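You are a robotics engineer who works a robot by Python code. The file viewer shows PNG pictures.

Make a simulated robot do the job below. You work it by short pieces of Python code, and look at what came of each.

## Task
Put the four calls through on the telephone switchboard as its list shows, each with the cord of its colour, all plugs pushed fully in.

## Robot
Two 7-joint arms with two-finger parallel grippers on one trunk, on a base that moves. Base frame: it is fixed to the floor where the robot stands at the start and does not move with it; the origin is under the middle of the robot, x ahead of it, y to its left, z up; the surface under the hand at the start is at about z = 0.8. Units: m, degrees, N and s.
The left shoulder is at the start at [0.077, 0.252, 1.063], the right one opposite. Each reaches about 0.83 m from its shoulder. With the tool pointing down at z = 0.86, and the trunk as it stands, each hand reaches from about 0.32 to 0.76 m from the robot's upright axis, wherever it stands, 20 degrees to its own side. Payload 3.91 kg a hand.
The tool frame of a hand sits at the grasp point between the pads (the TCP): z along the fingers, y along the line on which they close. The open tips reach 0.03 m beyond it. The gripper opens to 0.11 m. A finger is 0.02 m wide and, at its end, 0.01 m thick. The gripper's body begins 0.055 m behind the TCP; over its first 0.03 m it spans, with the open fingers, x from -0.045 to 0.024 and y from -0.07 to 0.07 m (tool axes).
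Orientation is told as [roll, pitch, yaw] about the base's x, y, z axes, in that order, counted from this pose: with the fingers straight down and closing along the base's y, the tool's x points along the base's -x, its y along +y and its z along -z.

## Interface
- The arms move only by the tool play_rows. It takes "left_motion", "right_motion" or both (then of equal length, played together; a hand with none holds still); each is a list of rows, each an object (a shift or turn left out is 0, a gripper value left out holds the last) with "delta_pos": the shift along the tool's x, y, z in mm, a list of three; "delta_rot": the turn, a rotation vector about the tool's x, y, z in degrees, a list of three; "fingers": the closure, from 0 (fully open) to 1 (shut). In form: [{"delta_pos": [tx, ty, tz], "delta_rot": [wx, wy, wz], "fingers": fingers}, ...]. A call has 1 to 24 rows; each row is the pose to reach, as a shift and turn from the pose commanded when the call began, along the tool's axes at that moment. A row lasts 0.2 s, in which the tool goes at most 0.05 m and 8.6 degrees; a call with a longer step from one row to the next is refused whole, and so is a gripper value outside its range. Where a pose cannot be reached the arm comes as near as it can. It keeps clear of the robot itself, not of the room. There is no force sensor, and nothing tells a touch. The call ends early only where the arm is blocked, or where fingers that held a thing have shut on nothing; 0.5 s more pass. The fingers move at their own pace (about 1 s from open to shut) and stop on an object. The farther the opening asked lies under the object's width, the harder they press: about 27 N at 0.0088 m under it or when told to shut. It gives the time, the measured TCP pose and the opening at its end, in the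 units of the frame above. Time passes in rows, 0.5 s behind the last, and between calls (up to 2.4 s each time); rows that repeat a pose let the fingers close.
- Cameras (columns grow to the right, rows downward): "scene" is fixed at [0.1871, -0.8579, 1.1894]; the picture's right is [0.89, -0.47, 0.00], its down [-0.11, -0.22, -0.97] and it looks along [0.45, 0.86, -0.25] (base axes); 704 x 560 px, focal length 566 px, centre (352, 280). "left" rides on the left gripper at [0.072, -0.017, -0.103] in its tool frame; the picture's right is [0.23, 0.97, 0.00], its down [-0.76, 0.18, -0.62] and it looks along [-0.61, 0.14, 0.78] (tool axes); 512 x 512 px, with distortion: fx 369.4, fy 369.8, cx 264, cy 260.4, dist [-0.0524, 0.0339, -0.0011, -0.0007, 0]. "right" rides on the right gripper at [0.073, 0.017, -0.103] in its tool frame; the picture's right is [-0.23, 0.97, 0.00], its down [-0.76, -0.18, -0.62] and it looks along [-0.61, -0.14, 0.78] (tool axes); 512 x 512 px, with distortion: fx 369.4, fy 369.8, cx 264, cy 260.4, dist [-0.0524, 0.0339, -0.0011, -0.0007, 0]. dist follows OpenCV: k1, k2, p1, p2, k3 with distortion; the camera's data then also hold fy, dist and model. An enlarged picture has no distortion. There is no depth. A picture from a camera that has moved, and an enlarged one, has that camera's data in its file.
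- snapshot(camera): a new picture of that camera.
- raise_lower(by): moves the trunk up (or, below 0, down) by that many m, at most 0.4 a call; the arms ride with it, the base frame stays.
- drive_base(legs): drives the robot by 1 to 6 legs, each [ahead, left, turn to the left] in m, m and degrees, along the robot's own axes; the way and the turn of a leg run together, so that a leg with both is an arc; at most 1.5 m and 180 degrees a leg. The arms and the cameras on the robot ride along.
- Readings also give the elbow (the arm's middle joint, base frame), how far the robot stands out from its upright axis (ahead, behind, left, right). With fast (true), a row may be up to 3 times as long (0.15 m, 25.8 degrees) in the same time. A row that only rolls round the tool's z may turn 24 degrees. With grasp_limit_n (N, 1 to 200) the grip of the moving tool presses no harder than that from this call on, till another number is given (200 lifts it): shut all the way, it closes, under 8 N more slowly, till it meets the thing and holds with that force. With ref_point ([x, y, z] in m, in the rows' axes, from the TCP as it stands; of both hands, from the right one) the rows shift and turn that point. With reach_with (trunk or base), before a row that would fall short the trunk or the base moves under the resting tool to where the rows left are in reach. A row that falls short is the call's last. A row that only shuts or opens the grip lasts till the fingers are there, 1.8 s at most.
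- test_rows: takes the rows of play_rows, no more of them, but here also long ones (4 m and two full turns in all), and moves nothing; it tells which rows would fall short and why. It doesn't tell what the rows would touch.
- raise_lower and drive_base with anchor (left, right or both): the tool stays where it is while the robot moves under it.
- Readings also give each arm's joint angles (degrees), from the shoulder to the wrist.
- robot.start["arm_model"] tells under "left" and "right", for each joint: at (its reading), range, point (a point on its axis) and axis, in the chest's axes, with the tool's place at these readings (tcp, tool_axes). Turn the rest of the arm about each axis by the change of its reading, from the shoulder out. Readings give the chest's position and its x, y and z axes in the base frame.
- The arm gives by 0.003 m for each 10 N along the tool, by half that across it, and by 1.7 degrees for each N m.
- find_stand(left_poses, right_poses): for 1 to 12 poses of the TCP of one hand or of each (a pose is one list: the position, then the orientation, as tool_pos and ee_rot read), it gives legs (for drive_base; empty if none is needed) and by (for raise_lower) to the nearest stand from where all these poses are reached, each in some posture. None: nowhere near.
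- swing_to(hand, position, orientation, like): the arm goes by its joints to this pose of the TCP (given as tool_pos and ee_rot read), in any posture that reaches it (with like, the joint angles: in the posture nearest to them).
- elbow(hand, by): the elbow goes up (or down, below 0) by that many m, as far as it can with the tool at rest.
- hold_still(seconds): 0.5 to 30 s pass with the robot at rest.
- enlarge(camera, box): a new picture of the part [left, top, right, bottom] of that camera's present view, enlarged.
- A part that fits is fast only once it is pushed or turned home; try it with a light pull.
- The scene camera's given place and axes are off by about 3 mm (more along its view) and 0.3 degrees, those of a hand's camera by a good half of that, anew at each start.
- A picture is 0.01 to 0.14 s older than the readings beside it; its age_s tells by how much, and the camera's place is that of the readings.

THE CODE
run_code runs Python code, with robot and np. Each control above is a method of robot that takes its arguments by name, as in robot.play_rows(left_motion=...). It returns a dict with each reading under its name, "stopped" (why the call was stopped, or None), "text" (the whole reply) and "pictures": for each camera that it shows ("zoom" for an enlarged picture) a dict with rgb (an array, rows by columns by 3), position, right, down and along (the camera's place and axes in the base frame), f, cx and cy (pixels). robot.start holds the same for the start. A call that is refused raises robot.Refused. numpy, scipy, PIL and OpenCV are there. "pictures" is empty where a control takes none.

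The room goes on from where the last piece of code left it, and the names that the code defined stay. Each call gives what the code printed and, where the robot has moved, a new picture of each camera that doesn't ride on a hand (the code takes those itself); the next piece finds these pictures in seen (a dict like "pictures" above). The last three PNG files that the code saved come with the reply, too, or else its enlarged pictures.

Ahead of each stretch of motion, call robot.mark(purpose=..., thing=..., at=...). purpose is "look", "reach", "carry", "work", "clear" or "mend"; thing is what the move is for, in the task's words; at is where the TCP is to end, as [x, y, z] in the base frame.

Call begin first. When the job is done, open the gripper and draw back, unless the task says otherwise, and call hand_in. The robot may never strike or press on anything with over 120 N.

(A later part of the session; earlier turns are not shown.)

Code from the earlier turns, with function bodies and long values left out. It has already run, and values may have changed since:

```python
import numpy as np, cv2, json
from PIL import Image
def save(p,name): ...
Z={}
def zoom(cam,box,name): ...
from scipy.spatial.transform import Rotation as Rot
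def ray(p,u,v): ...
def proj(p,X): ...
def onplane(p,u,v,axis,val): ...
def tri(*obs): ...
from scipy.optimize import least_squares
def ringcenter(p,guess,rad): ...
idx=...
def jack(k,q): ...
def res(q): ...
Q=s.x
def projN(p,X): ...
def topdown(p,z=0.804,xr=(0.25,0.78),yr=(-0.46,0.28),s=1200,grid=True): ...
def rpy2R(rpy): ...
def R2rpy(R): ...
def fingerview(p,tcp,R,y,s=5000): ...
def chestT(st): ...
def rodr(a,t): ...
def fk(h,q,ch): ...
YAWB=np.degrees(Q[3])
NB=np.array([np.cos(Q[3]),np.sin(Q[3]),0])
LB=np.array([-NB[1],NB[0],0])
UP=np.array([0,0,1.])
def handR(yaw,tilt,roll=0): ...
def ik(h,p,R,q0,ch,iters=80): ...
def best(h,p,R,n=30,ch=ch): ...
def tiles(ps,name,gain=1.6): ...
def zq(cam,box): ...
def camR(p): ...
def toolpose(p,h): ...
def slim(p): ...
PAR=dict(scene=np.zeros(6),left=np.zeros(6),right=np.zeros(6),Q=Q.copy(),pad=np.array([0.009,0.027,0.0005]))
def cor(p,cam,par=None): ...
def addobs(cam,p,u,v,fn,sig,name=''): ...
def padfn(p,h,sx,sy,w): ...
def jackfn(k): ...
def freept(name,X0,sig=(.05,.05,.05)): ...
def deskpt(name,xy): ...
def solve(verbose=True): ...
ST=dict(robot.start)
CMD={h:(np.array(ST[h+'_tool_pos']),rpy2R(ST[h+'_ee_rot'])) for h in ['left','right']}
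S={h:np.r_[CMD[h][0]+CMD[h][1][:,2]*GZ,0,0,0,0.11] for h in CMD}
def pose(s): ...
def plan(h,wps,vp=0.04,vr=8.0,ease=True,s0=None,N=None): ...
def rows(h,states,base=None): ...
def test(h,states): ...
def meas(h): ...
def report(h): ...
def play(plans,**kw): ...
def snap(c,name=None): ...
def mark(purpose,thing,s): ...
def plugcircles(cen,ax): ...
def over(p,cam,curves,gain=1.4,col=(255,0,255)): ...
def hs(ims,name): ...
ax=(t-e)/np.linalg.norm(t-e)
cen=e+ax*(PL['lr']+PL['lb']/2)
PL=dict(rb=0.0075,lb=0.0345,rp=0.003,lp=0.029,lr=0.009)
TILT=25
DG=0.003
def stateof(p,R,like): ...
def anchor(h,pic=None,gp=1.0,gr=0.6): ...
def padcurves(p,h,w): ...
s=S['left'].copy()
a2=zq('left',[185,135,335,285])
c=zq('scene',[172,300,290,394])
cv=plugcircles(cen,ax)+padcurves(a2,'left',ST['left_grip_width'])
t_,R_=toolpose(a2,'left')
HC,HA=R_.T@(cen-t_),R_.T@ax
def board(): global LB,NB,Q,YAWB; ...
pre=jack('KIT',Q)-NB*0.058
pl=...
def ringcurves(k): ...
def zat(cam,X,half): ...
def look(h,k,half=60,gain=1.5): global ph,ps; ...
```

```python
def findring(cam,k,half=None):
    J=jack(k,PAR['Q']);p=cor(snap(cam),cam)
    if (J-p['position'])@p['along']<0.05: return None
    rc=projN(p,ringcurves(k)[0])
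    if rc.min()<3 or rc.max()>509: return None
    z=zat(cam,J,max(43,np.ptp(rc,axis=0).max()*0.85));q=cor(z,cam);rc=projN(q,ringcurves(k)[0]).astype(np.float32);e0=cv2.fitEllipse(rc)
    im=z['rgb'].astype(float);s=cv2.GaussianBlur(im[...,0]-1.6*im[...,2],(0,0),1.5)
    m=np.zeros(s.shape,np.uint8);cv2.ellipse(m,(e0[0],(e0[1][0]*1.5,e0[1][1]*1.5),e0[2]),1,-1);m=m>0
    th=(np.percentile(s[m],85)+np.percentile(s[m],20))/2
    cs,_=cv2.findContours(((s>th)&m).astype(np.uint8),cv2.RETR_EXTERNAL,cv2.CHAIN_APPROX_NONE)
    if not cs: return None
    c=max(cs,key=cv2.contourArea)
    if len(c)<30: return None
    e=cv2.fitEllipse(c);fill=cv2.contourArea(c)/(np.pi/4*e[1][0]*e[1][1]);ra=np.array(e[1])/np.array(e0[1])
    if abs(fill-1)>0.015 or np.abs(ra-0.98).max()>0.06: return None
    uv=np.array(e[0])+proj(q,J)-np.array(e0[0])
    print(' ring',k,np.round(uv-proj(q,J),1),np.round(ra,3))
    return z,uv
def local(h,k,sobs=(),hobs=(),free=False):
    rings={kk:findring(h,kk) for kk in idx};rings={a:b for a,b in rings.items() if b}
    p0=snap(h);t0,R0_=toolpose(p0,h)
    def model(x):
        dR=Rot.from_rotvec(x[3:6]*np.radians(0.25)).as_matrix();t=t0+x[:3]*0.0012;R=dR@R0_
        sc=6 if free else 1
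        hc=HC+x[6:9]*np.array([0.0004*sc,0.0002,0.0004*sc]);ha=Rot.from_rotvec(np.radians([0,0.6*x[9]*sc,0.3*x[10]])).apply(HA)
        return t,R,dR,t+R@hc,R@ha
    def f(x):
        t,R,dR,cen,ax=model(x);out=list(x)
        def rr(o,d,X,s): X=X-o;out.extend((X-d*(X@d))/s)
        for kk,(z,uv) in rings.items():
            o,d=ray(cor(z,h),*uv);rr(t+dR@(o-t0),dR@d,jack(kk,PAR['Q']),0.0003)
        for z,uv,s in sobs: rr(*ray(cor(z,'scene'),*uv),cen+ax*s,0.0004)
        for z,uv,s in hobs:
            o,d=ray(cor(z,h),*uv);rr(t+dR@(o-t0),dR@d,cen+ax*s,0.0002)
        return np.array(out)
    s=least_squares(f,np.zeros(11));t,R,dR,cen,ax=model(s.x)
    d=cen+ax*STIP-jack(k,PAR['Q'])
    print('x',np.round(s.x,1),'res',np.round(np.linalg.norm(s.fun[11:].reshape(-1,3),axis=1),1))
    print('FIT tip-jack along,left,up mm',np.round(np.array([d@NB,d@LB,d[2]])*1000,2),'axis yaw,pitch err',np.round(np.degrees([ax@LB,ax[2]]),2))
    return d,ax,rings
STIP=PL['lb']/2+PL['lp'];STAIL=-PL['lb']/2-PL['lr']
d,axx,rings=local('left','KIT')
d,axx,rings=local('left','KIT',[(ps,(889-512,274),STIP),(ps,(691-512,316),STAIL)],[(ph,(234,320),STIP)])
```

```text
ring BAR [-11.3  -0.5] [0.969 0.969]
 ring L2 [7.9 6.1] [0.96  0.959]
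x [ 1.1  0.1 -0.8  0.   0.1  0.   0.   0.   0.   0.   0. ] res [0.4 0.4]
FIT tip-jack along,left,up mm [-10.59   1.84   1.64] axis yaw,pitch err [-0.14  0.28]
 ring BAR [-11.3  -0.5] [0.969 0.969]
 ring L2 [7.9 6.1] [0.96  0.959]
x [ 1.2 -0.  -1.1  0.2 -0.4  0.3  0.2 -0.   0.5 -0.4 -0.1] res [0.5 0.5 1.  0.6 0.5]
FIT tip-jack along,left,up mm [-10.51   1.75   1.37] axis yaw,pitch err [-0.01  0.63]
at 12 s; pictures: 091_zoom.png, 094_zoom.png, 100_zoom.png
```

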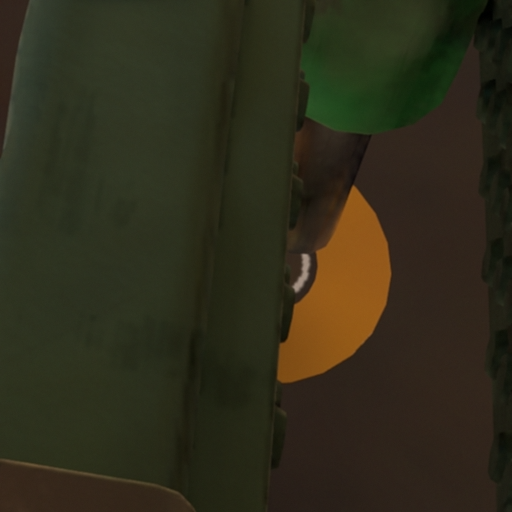

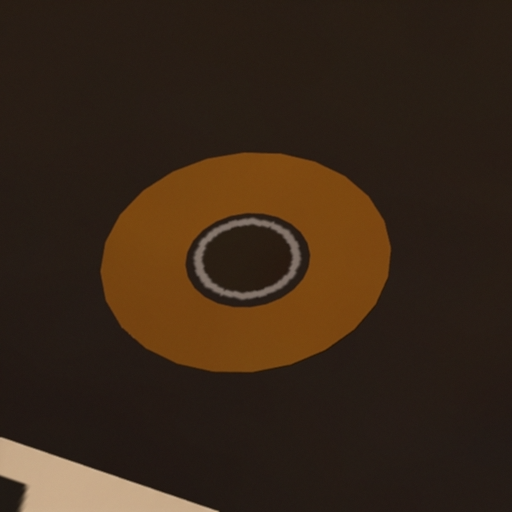

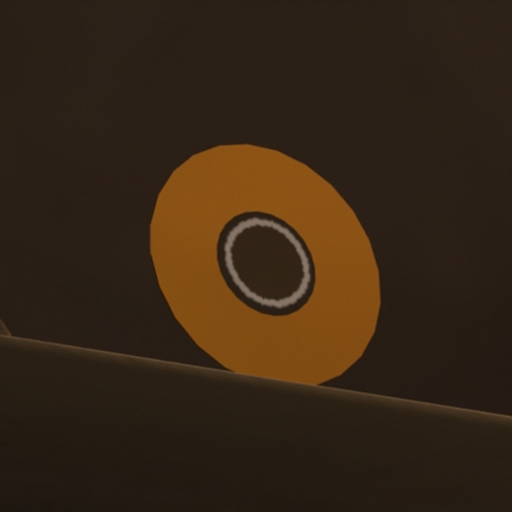

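```python
def ringcurves(k):
    t=np.linspace(0,2*np.pi,50)[:,None];J=jack(k,PAR['Q'])
    return [J+r*(np.cos(t)*LB+np.sin(t)*UP) for r in (0.0121,0.004)]
def shifted(h,along=0,left=0,up=0,s=None,w=None):
    s=np.array(S[h] if s is None else s);s[:3]+=(NB*along+LB*left+UP*up)/1000
    if w is not None: s[6]=w
    return s
mark('work','push green plug into KITCHEN',shifted('left',39.5,-1.8,-1.4))
play({'left':np.array([shifted('left',4.5,-1.8,-1.4),shifted('left',9,-1.8,-1.4)])})
d,axx,rings=local('left','KIT');look('left','KIT')
```

```text
left g [ 0.6454 -0.0248  0.9003] err mm [-1.   0.5  1.7] deg [-0.02 -0.32  0.08] w 0.0136 q [132.1, 8.1, -99.2, 77.4, -102.2, 69.8, -97.4] elb [0.4069, 0.2707, 1.114] t 12.4
 ring BAR [-15.8  -5.3] [1. 1.]
 ring L2 [ 2.5 -1.6] [0.994 0.993]
x [ 1.   0.6 -0.4  0.3  0.   0.1  0.   0.   0.   0.   0. ] res [0.4 0.3]
FIT tip-jack along,left,up mm [-1.97 -1.86  0.13] axis yaw,pitch err [0.08 0.21]
tip-jack along,left,up mm [-3.22 -2.44  0.65] axis yaw,pitch err [0.06 0.21] meas-cmd [-3.  -1.2  0.9]
at 12 s; pictures: scene, h.png, a.png, b.png
```

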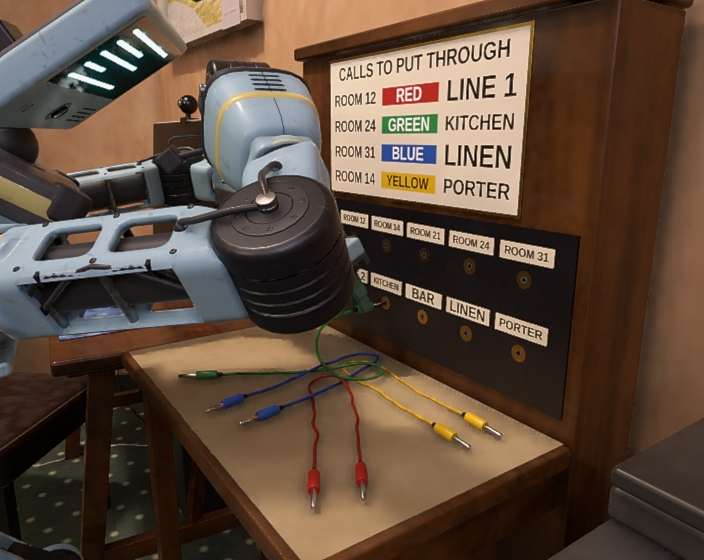

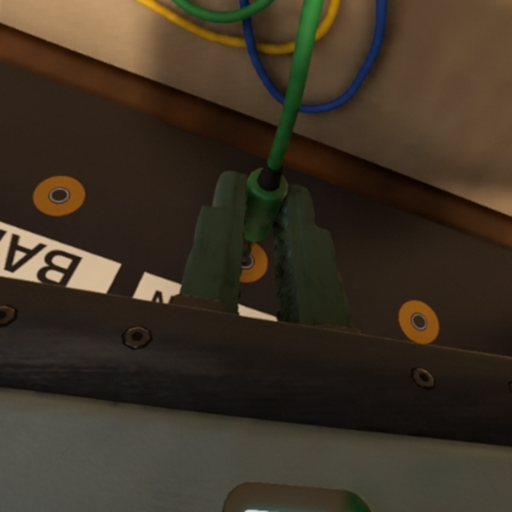

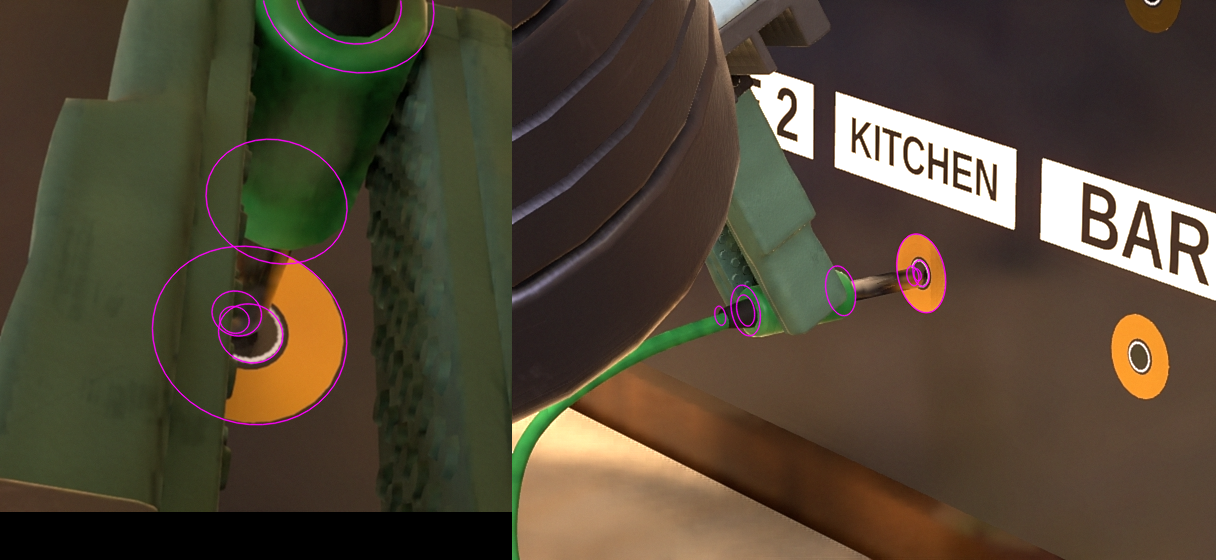

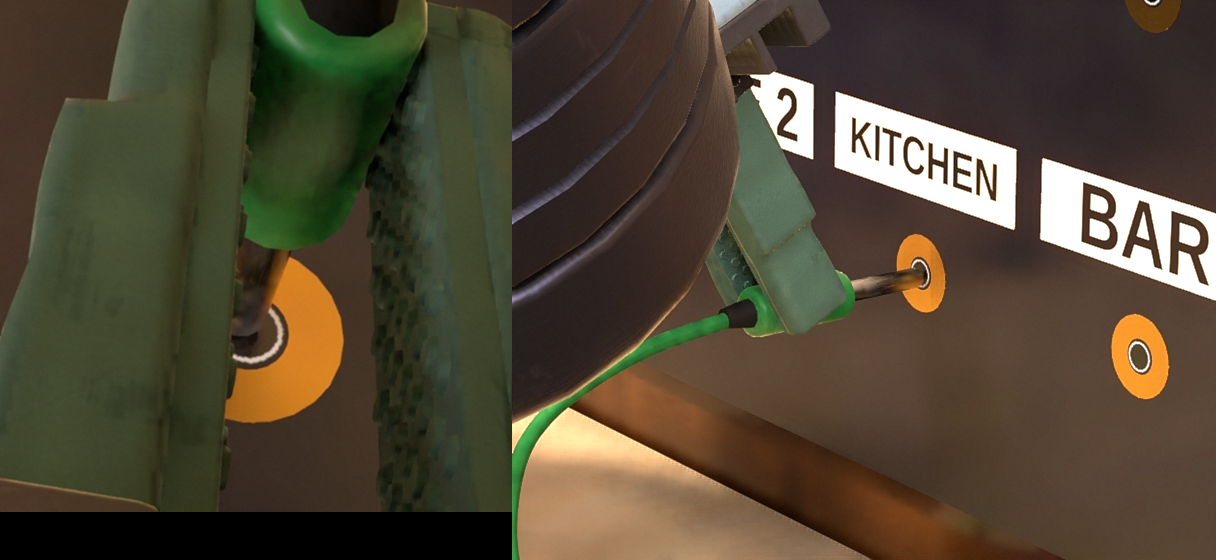

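```python
print(robot.snapshot(camera='left')['text'])
d,axx,rings=local('left','KIT');look('left','KIT')
```

```text
taken
 ring BAR [-15.8  -5.4] [1. 1.]
 ring L2 [ 2.5 -1.6] [0.994 0.993]
x [ 1.   0.6 -0.4  0.3  0.   0.1  0.   0.   0.   0.   0. ] res [0.4 0.3]
FIT tip-jack along,left,up mm [-1.97 -1.86  0.13] axis yaw,pitch err [0.08 0.21]
tip-jack along,left,up mm [-3.22 -2.44  0.65] axis yaw,pitch err [0.06 0.21] meas-cmd [-3.  -1.2  0.9]
at 12 s; pictures: h.png, a.png, b.png
```

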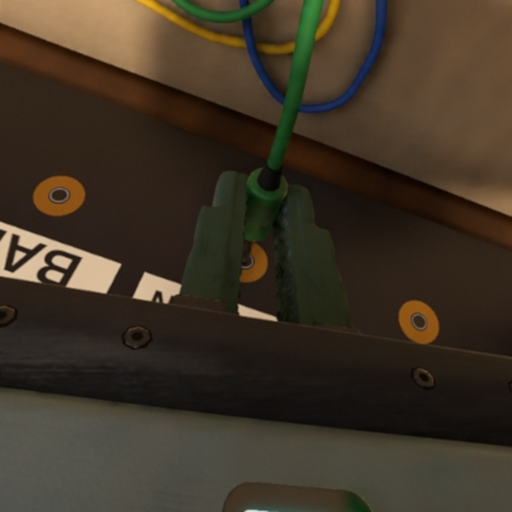

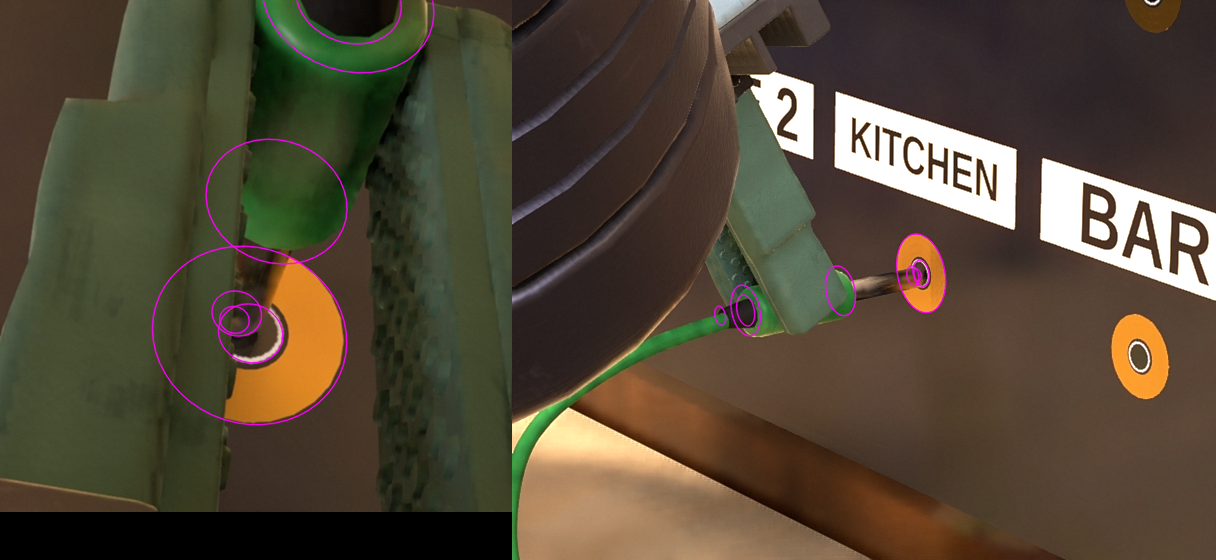

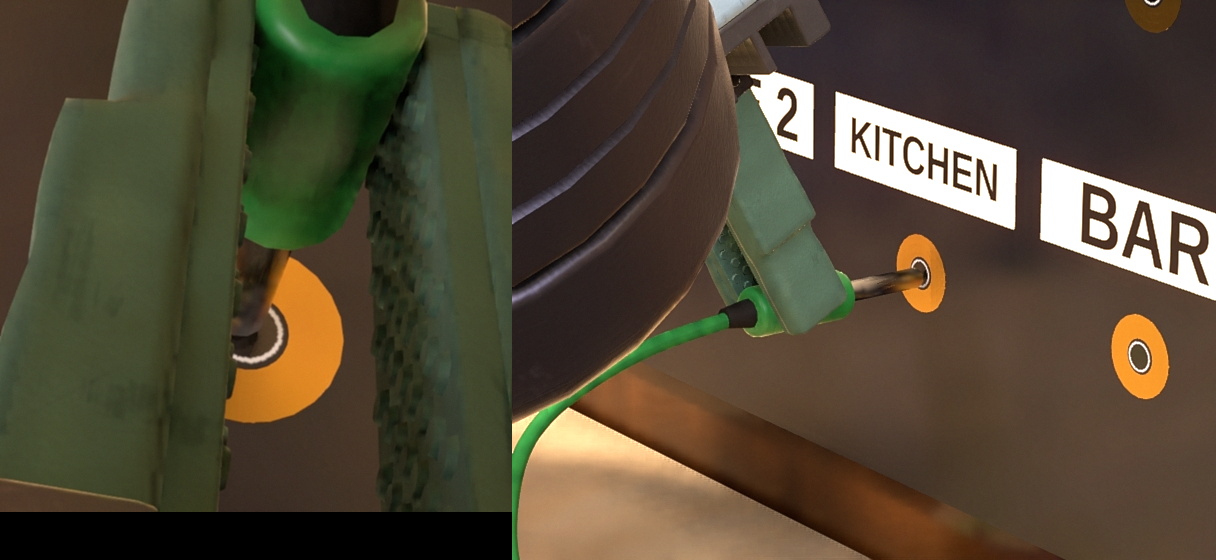

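```python
play({'left':np.array([shifted('left',a_,1.2,0) for a_ in (1,4,8,13)])})
d,axx,rings=local('left','KIT');look('left','KIT')
```

```text
left g [ 0.6552 -0.0231  0.9001] err mm [-4.  -0.6  1.5] deg [ 0.   -0.41  0.18] w 0.0136 q [131.6, 7.6, -99.0, 74.5, -101.8, 69.4, -99.7] elb [0.404, 0.2649, 1.1118] t 13.5
 ring BAR [ -4.6 -15.3] [0.995 0.996]
 ring L2 [  8.2 -10.1] [0.991 0.991]
x [ 1.1  0.3  0.4 -0.  -0.2  0.1  0.   0.   0.   0.   0. ] res [0.3 0.2]
FIT tip-jack along,left,up mm [10.01 -0.3   0.42] axis yaw,pitch err [0.25 0.34]
tip-jack along,left,up mm [ 8.65 -0.5  -0.09] axis yaw,pitch err [0.22 0.3 ] meas-cmd [-4.2 -0.8  0.1]
at 14 s; pictures: scene, h.png, a.png, b.png
```

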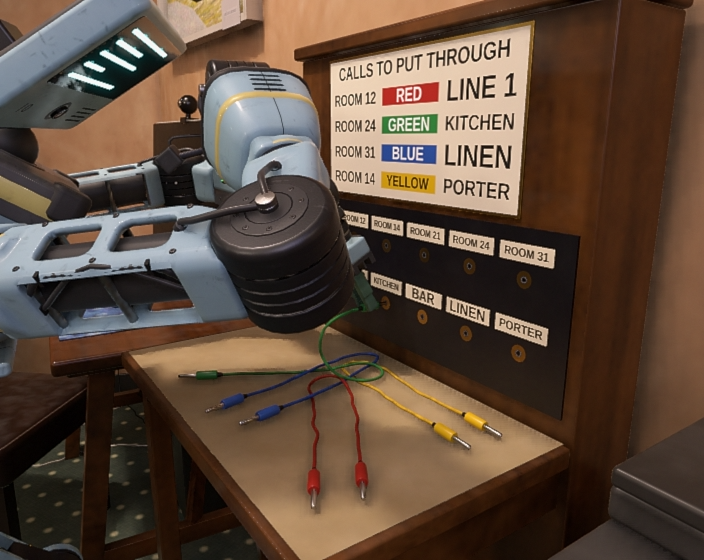

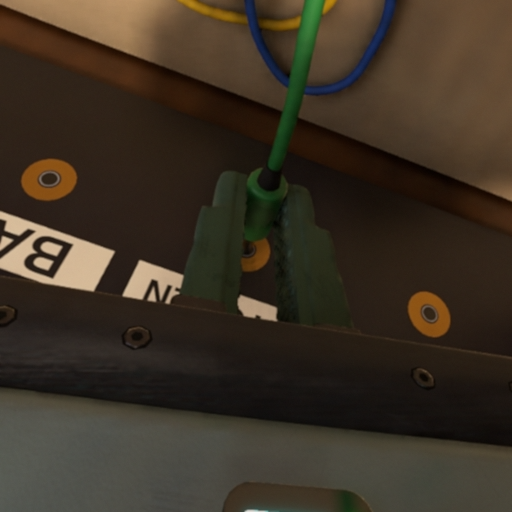

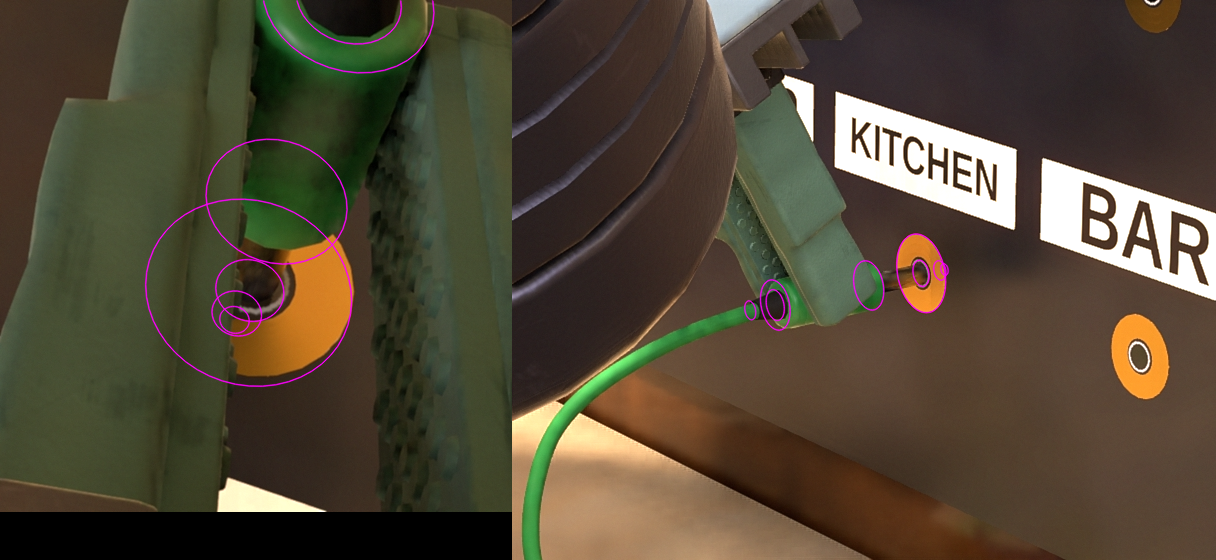

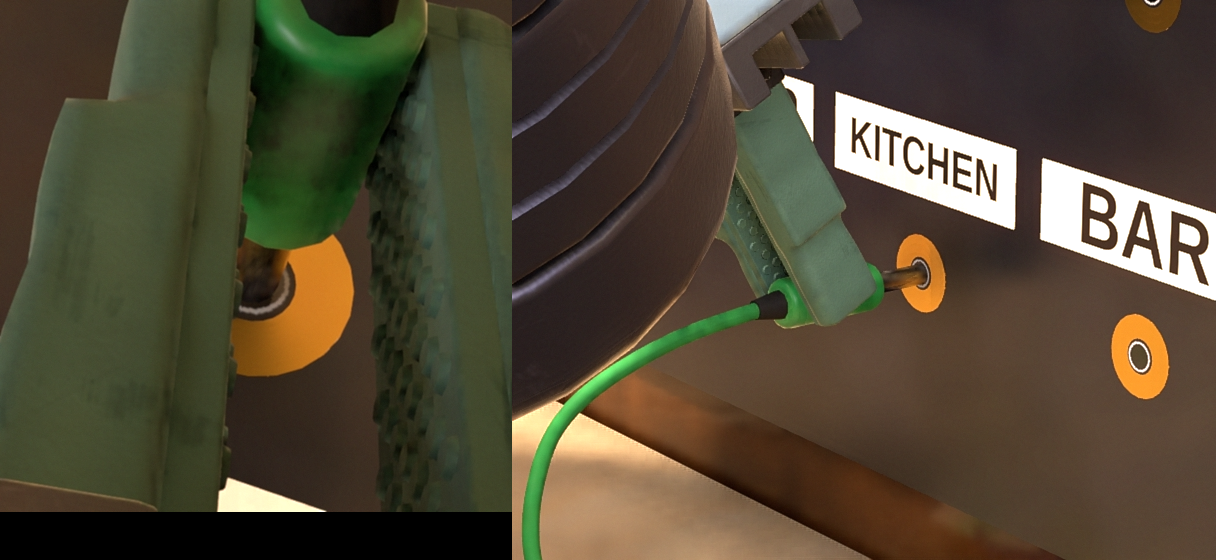

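```python
play({'left':np.array([shifted('left',a_,0.2,0) for a_ in (6,13,18,21.5)])})
d,axx,rings=local('left','KIT');look('left','KIT')
```

```text
left g [ 0.6739 -0.021   0.9008] err mm [-6.3 -1.3  2.4] deg [0.13 0.33 0.1 ] w 0.0135 q [130.7, 5.8, -98.4, 67.8, -100.0, 69.2, -105.2] elb [0.409, 0.2578, 1.1076] t 14.6
 ring BAR [  0.4 -15.8] [0.998 0.999]
 ring L2 [21.5 -8.6] [0.989 0.995]
x [ 1.5 -0.2  0.3 -0.1 -0.2 -0.   0.   0.   0.   0.   0. ] res [0.3 0.3]
FIT tip-jack along,left,up mm [28.93 -0.09  0.42] axis yaw,pitch err [-0.01 -0.27]
tip-jack along,left,up mm [27.14  0.39  0.04] axis yaw,pitch err [-0.   -0.31] meas-cmd [-7.1 -0.3  0.8]
at 15 s; pictures: scene, h.png, a.png, b.png
```

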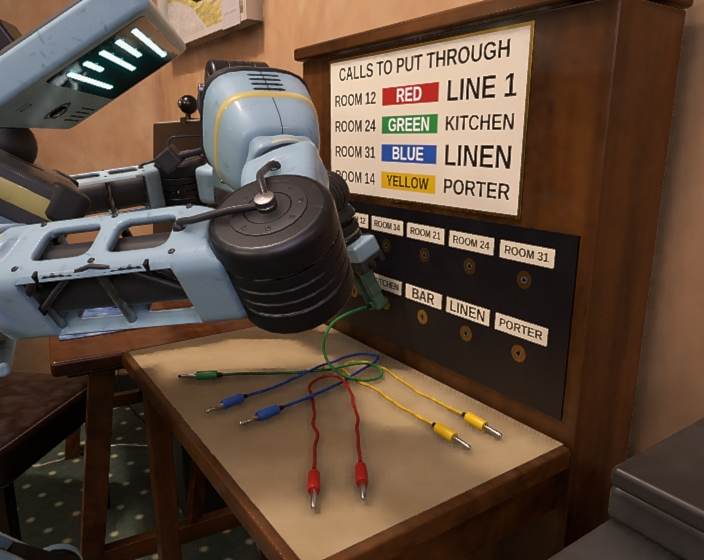

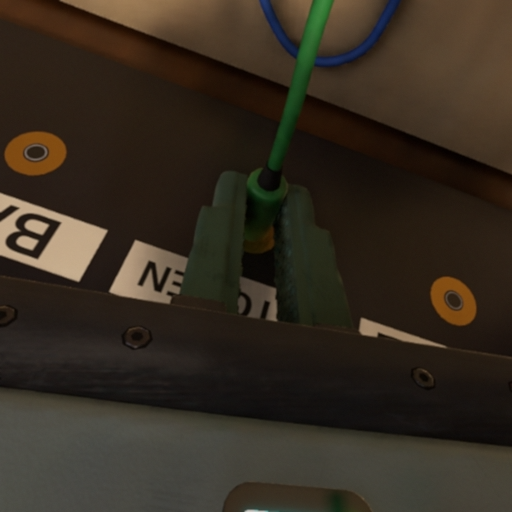

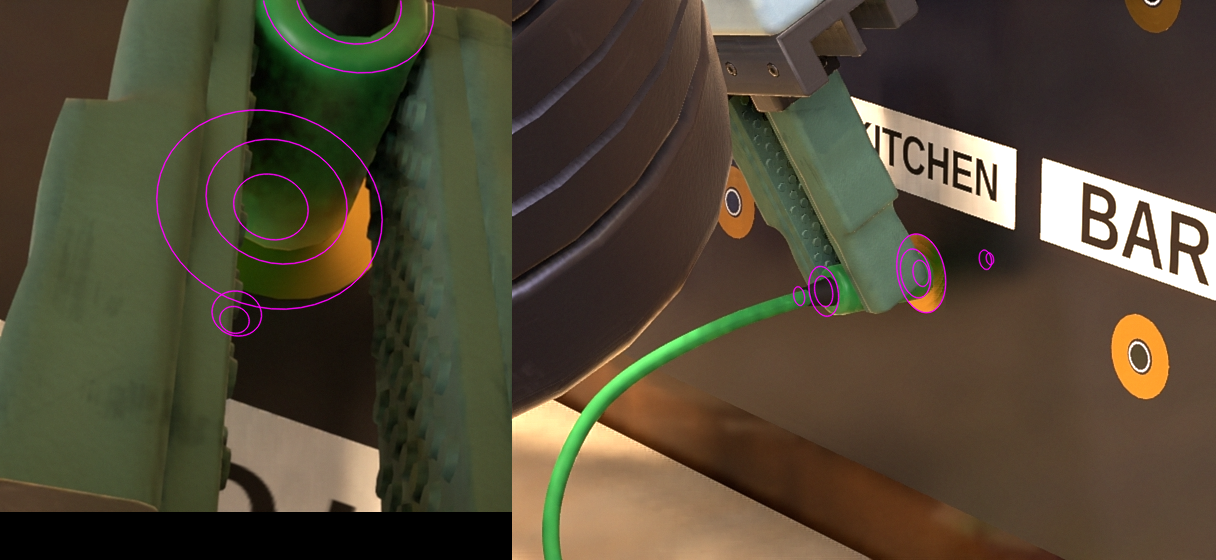

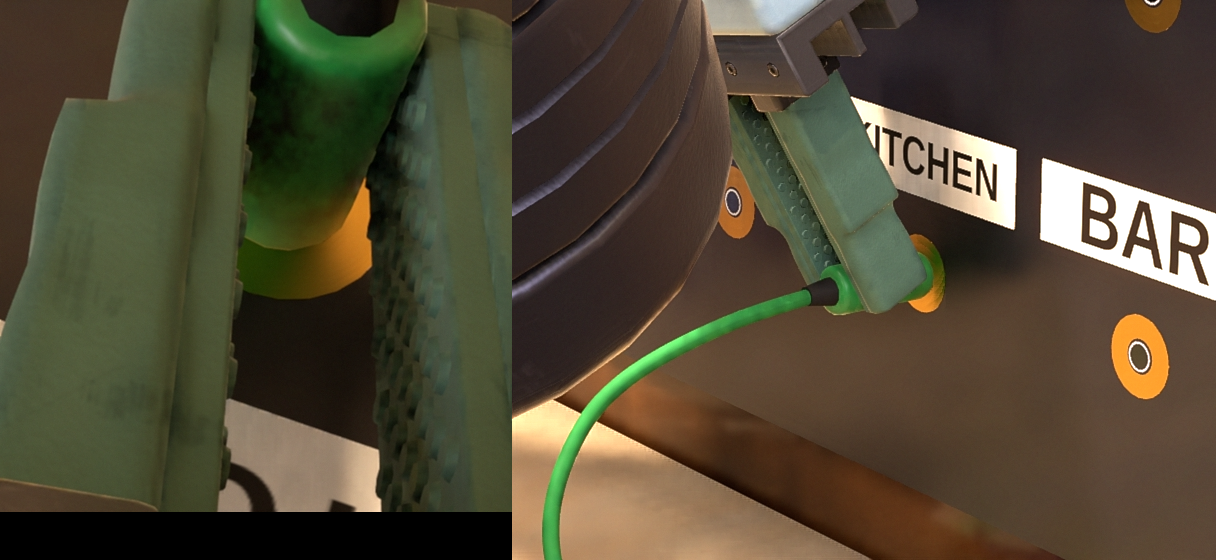

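```python
play({'left':np.array([shifted('left',2.5)])})
d,axx,rings=local('left','KIT');i1=zat('scene',jack('KIT',Q)-NB*0.02,59)
play({'left':np.array([shifted('left',-4),shifted('left',-7.5)])})
d,axx,rings=local('left','KIT');i2=zat('scene',jack('KIT',Q)-NB*0.02,59)
look('left','KIT')
hs([cv2.resize(over(i,'scene',[])[200:360,250:470],None,fx=3,fy=3,interpolation=cv2.INTER_CUBIC) for i in (i1,i2)],'a.png')
```

```text
left g [ 0.6739 -0.0209  0.901 ] err mm [-8.7 -1.7  2.6] deg [0.35 0.58 0.22] w 0.0135 q [130.7, 5.5, -98.3, 67.1, -99.6, 69.4, -105.7] elb [0.4091, 0.2529, 1.1066] t 15.1
 ring BAR [-19.6 -10.1] [1.005 1.008]
 ring L2 [12.3  1.2] [0.997 1.   ]
x [ 1.6  0.5 -0.8  0.1 -0.   0.1  0.   0.   0.   0.   0. ] res [0.5 0.4]
FIT tip-jack along,left,up mm [29.37 -0.14  0.42] axis yaw,pitch err [ 0.07 -0.53]
left g [ 0.6738 -0.021   0.9006] err mm [-1.6 -0.8  2.1] deg [ 0.21 -0.06  0.3 ] w 0.0135 q [130.8, 5.9, -98.5, 68.5, -100.5, 69.1, -104.4] elb [0.4097, 0.2541, 1.1094] t 15.6
 ring BAR [-10.7 -20.1] [1.002 1.008]
 ring L2 [27.7 -9.3] [0.995 1.003]
x [ 2.3  0.1 -0.1  0.1 -0.2 -0.1  0.   0.   0.   0.   0. ] res [0.5 0.5]
FIT tip-jack along,left,up mm [29.32 -0.07  0.55] axis yaw,pitch err [0.22 0.01]
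tip-jack along,left,up mm [26.52  0.15  0.64] axis yaw,pitch err [ 0.24 -0.03] meas-cmd [-2.8 -0.2  1.2]
at 16 s; pictures: scene, h.png, b.png, a.png
```

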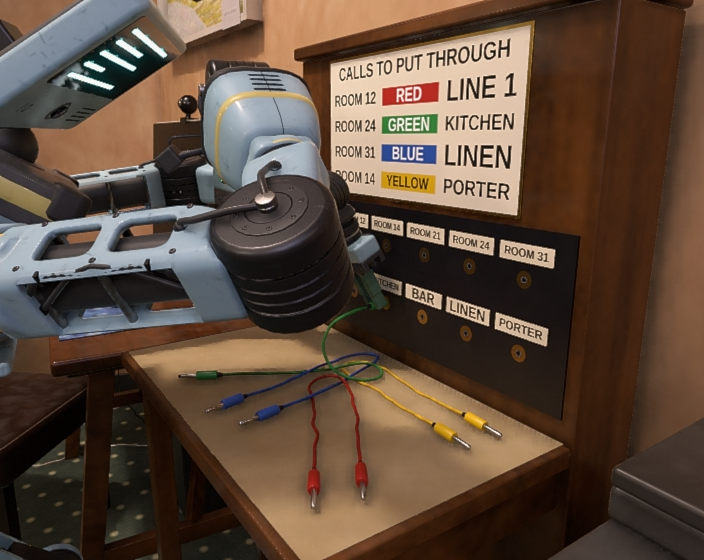

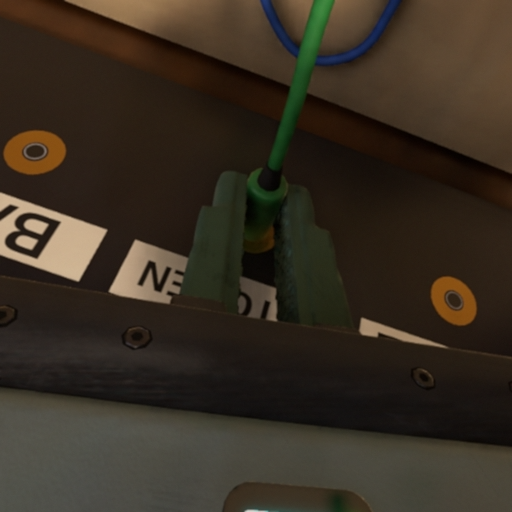

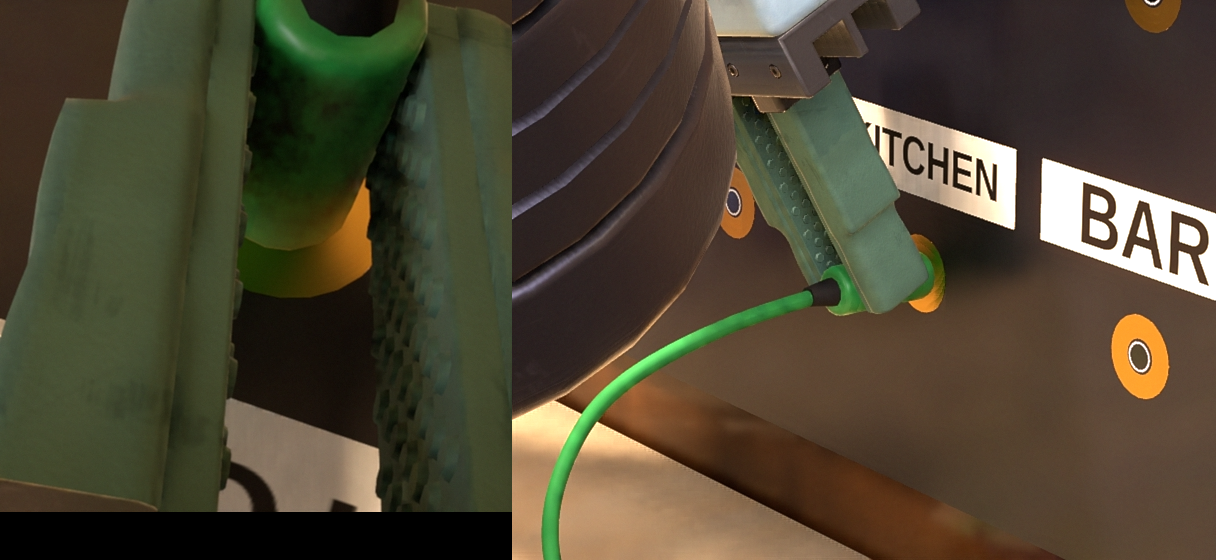

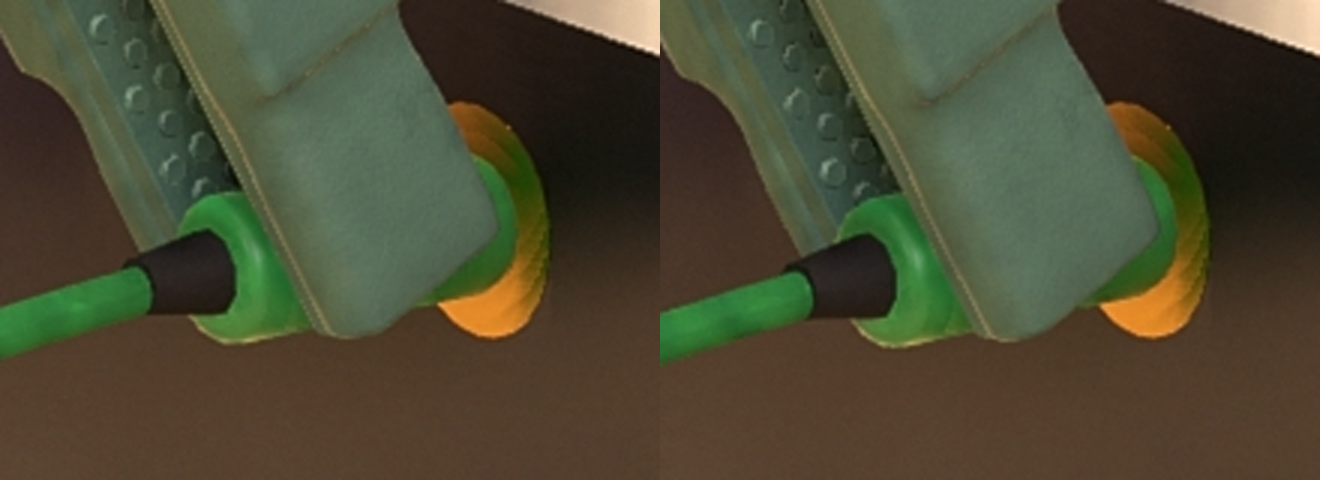

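```python
s0=shifted('left',1.5,w=0.034)
def away(s,back,up,w=None):
    R=handR(*s[3:6]);t=np.radians(s[4]);u=-R[:,2]*np.cos(t)-R[:,0]*np.sin(t)
    s=np.array(s);s[:3]+=-NB*back+u*up
    if w is not None:s[6]=w
    return s
pl=plan('left',[away(s0,0.02,0.04),[0.55,0.14,1.0,18,15,-5,0.05],[0.42,0.36,1.0,30,0,0,0.06]],s0=s0,vp=0.046)
pl=np.vstack([s0,pl]);print(pl)
r=test('left',pl)
if 'every row' in r['text']:
    mark('clear','green cord plug in KITCHEN',pl[-1]);play({'left':pl})
    pz=zq('scene',[160,270,530,530]);Image.fromarray(topdown(cor(pz,'scene'))).save('top.png')
    tiles([zq('scene',[290,290,430,400])],'a.png',1.3);snap('right','h')
```

```text
[[  0.6769  -0.0201   0.8985   7.0575  25.     -10.       0.034 ]
 [  0.6667  -0.0188   0.9209   7.0575  25.     -10.       0.034 ]
 [  0.6404  -0.0053   0.9535   7.5844  24.5503  -9.7546   0.0349]
 [  0.6156   0.0268   0.9739   9.8668  22.5734  -8.6956   0.0385]
 [  0.5933   0.0643   0.9877  12.6669  20.0889  -7.4052   0.0428]
 [  0.5714   0.1035   0.9967  15.5414  17.4395  -6.0951   0.0469]
 [  0.5482   0.1428   1.      18.1755  14.8132  -4.9237   0.0502]
 [  0.5239   0.1815   1.      20.5224  12.2399  -3.9086   0.0526]
 [  0.5001   0.2205   1.      22.7791   9.6218  -2.9451   0.0548]
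 [  0.4769   0.2596   1.      24.941    6.9611  -2.0374   0.0568]
 [  0.4542   0.2988   1.      27.0043   4.2604  -1.1892   0.0584]
 [  0.432    0.3383   1.      28.9657   1.5217  -0.404    0.0596]
 [  0.42     0.36     1.      30.      -0.       0.       0.06  ]]
13 every row is in reach
left g [0.4213 0.358  1.0014] err mm [ 1.3 -1.9  1.4] deg [-0.31 -0.06 -0.1 ] w 0.0585 q [147.4, 70.5, -91.2, 115.6, -72.0, 106.2, -102.4] elb [0.2023, 0.5576, 1.1246] t 18.7
at 19 s; pictures: scene, top.png, a.png, h.png
```

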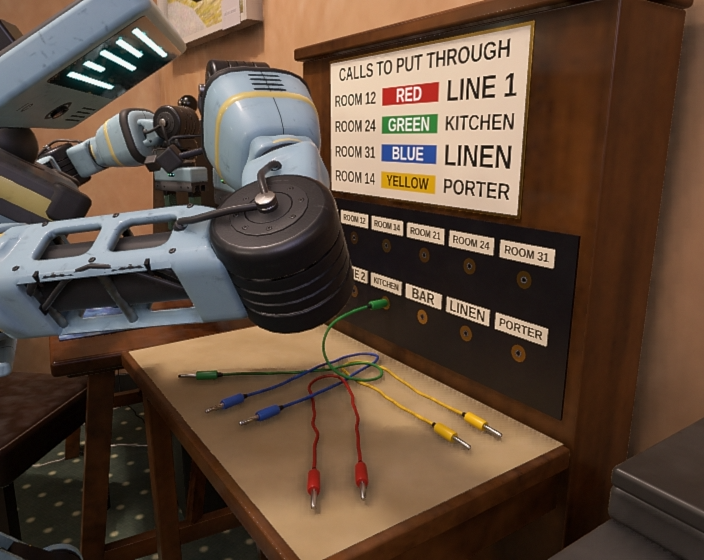

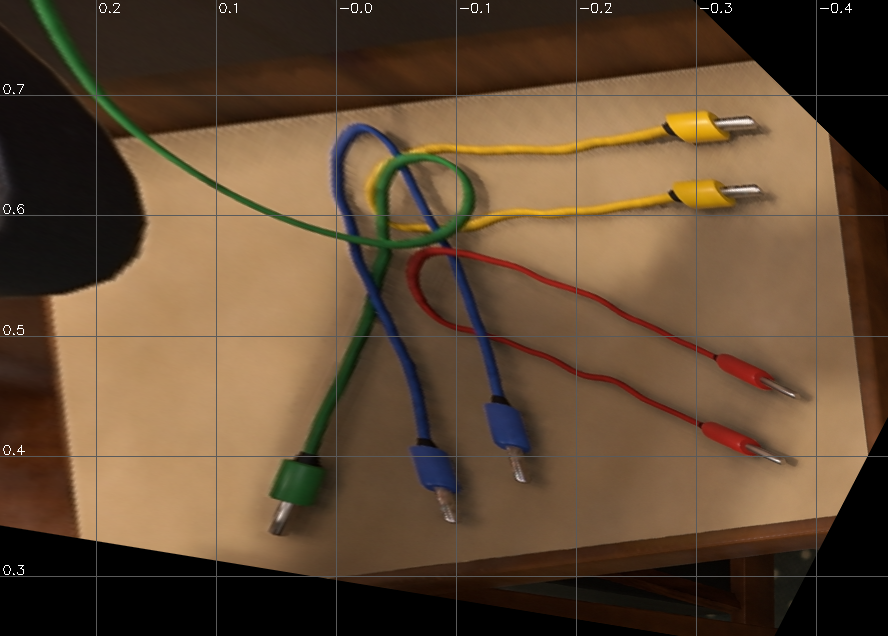

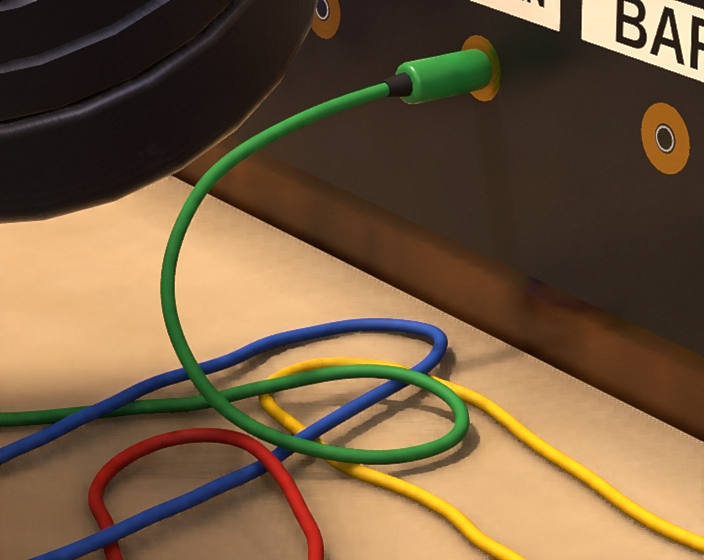

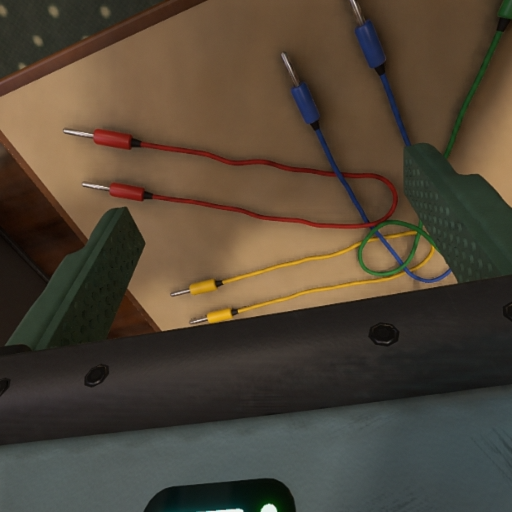

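```python
ZP=0.8075
def plugfrom(p,cam,tail,tip):
    q=cor(p,cam);e=onplane(q,*tail,2,ZP);t=onplane(q,*tip,2,ZP);ax=(t-e)/np.linalg.norm(t-e)
    cen=0.5*(e-ax*STAIL)+0.5*(t-ax*STIP);print('len',round(np.linalg.norm(t-e),4),'cen',cen,'yaw',round(np.degrees(np.arctan2(ax[1],ax[0])),1));return cen,ax
def yawof(ax,near): y=np.degrees(np.arctan2(ax[1],ax[0]));return y+360*np.round((near-y)/360)
cen,ax=plugfrom(Z['red_r'],'right',(440,391),(140,335))
S['right']=stateof(*CMD['right'],S['right']);anchor('right',gp=0.5,gr=0.5)
def pregrasp(cen,ax,near,roll=0,hgt=0.04,w=0.04):
    g=np.r_[cen-ax*DG,yawof(ax,near),TILT,roll,w];p=g.copy();p[:3]+=UP*hgt-ax*0.008;return p,g
pg,g=pregrasp(cen,ax,-115)
mid=(S['right']+pg)/2;mid[2]+=0.02;mid[4]=8;mid[6]=0.05
pl=plan('right',[mid,pg],vr=8.3)
r=test('right',pl)
def lookplug(h,cen,ax,gain=1.4):
    global ph,ps
    snap(h,'h');ph=zat(h,cen+ax*0.005,70);ps=zat('scene',cen+ax*0.01,59)
    cv=plugcircles(cen,ax)+padcurves(ph,h,ST[h+'_grip_width'])
    hs([over(ph,h,cv,gain),over(ps,'scene',cv,gain)],'a.png')
    t,R=toolpose(ph,h);print('in hand',R.T@(cen-t),R.T@ax,'meas-cmd',np.round((t-CMD[h][0])*1000,1))
if 'every row' in r['text']:
    mark('reach','red cord plug',g);play({'right':pl});lookplug('right',cen,ax)
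```

```text
len 0.073 cen [ 0.468  -0.3474  0.8075] yaw -115.3
anchor [ 0.1 -0.1 -0.1] [ 0.02  0.01 -0.01]
16 every row is in reach
right g [ 0.4726 -0.3368  0.8471] err mm [-0.   0.7 -0.4] deg [-0.27  0.13 -0.29] w 0.0395 q [132.2, 48.9, -106.9, 105.4, -90.4, 104.3, -9.5] elb [0.3157, -0.4837, 1.0947] t 22.4
in hand [ 0.0075 -0.0014  0.0658] [-0.9048  0.0031  0.4259] meas-cmd [ 0.7 -1.3 -1. ]
at 22 s; pictures: scene, h.png, a.png
```

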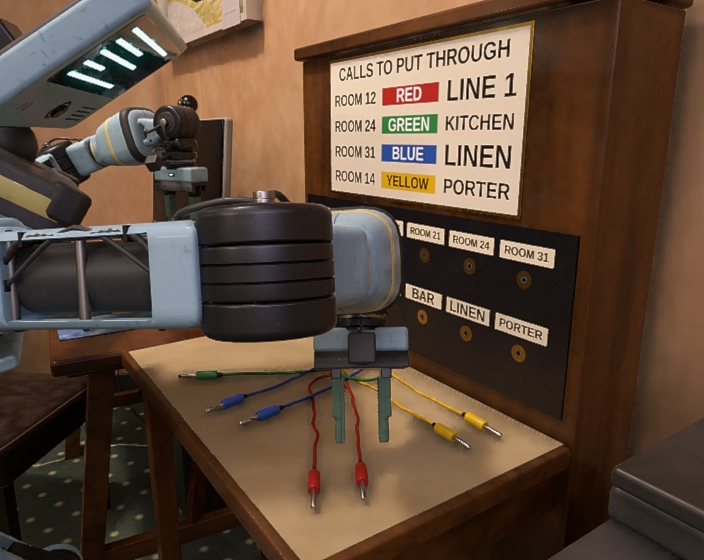

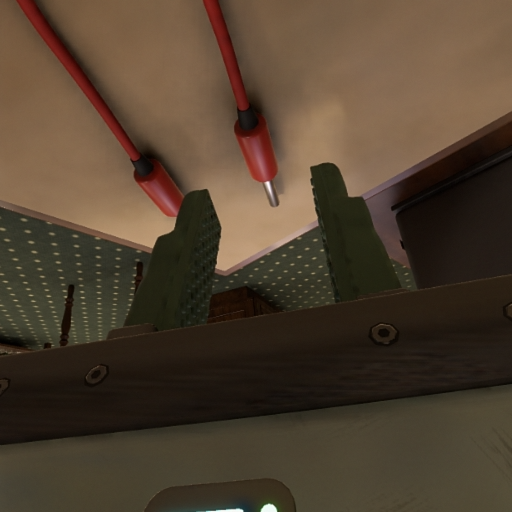

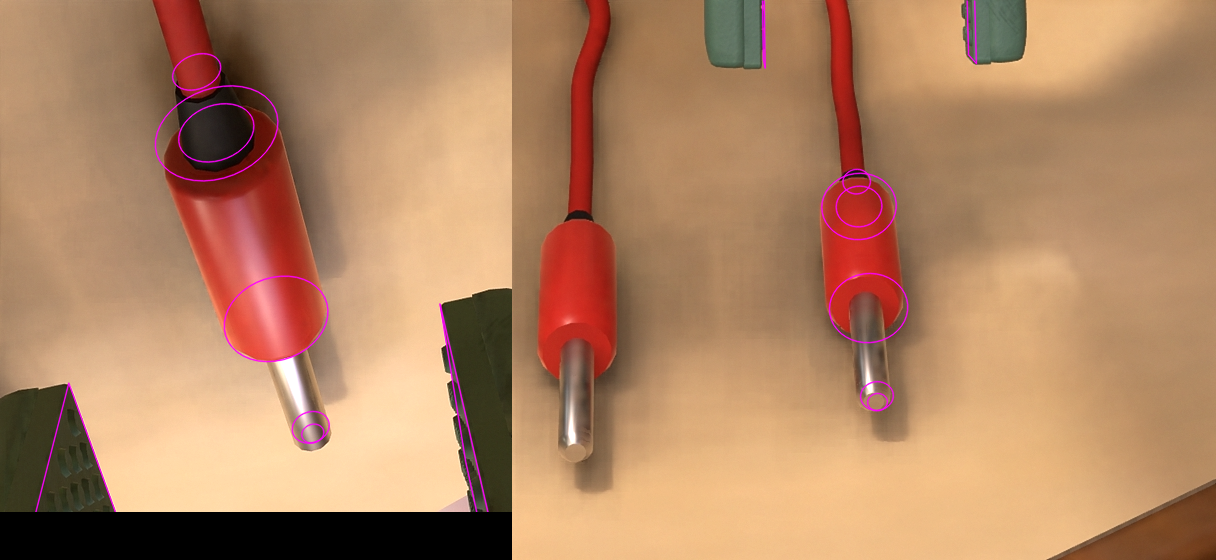

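```python
def grab(h,g,dz=-0.0003):
    g=np.array(g);g[2]+=dz
    pl=plan(h,[g],vp=0.022);c=g.copy();c[6]=0
    play({h:np.vstack([pl,g,c])})
cen=cen+np.array([-0.0005,0,0])
pg,g=pregrasp(cen,ax,-115)
grab('right',g);lookplug('right',cen,ax)
```

```text
right g [ 0.469  -0.3432  0.8076] err mm [0.3 1.5 0.4] deg [-0.23  0.21 -0.03] w 0.0138 q [128.0, 49.6, -108.2, 105.4, -94.0, 100.6, -9.3] elb [0.3121, -0.4889, 1.0827] t 23.8
in hand [-0.003  -0.      0.0282] [-0.9052  0.001   0.4251] meas-cmd [0.3 0.6 0.8]
at 24 s; pictures: scene, h.png, a.png
```

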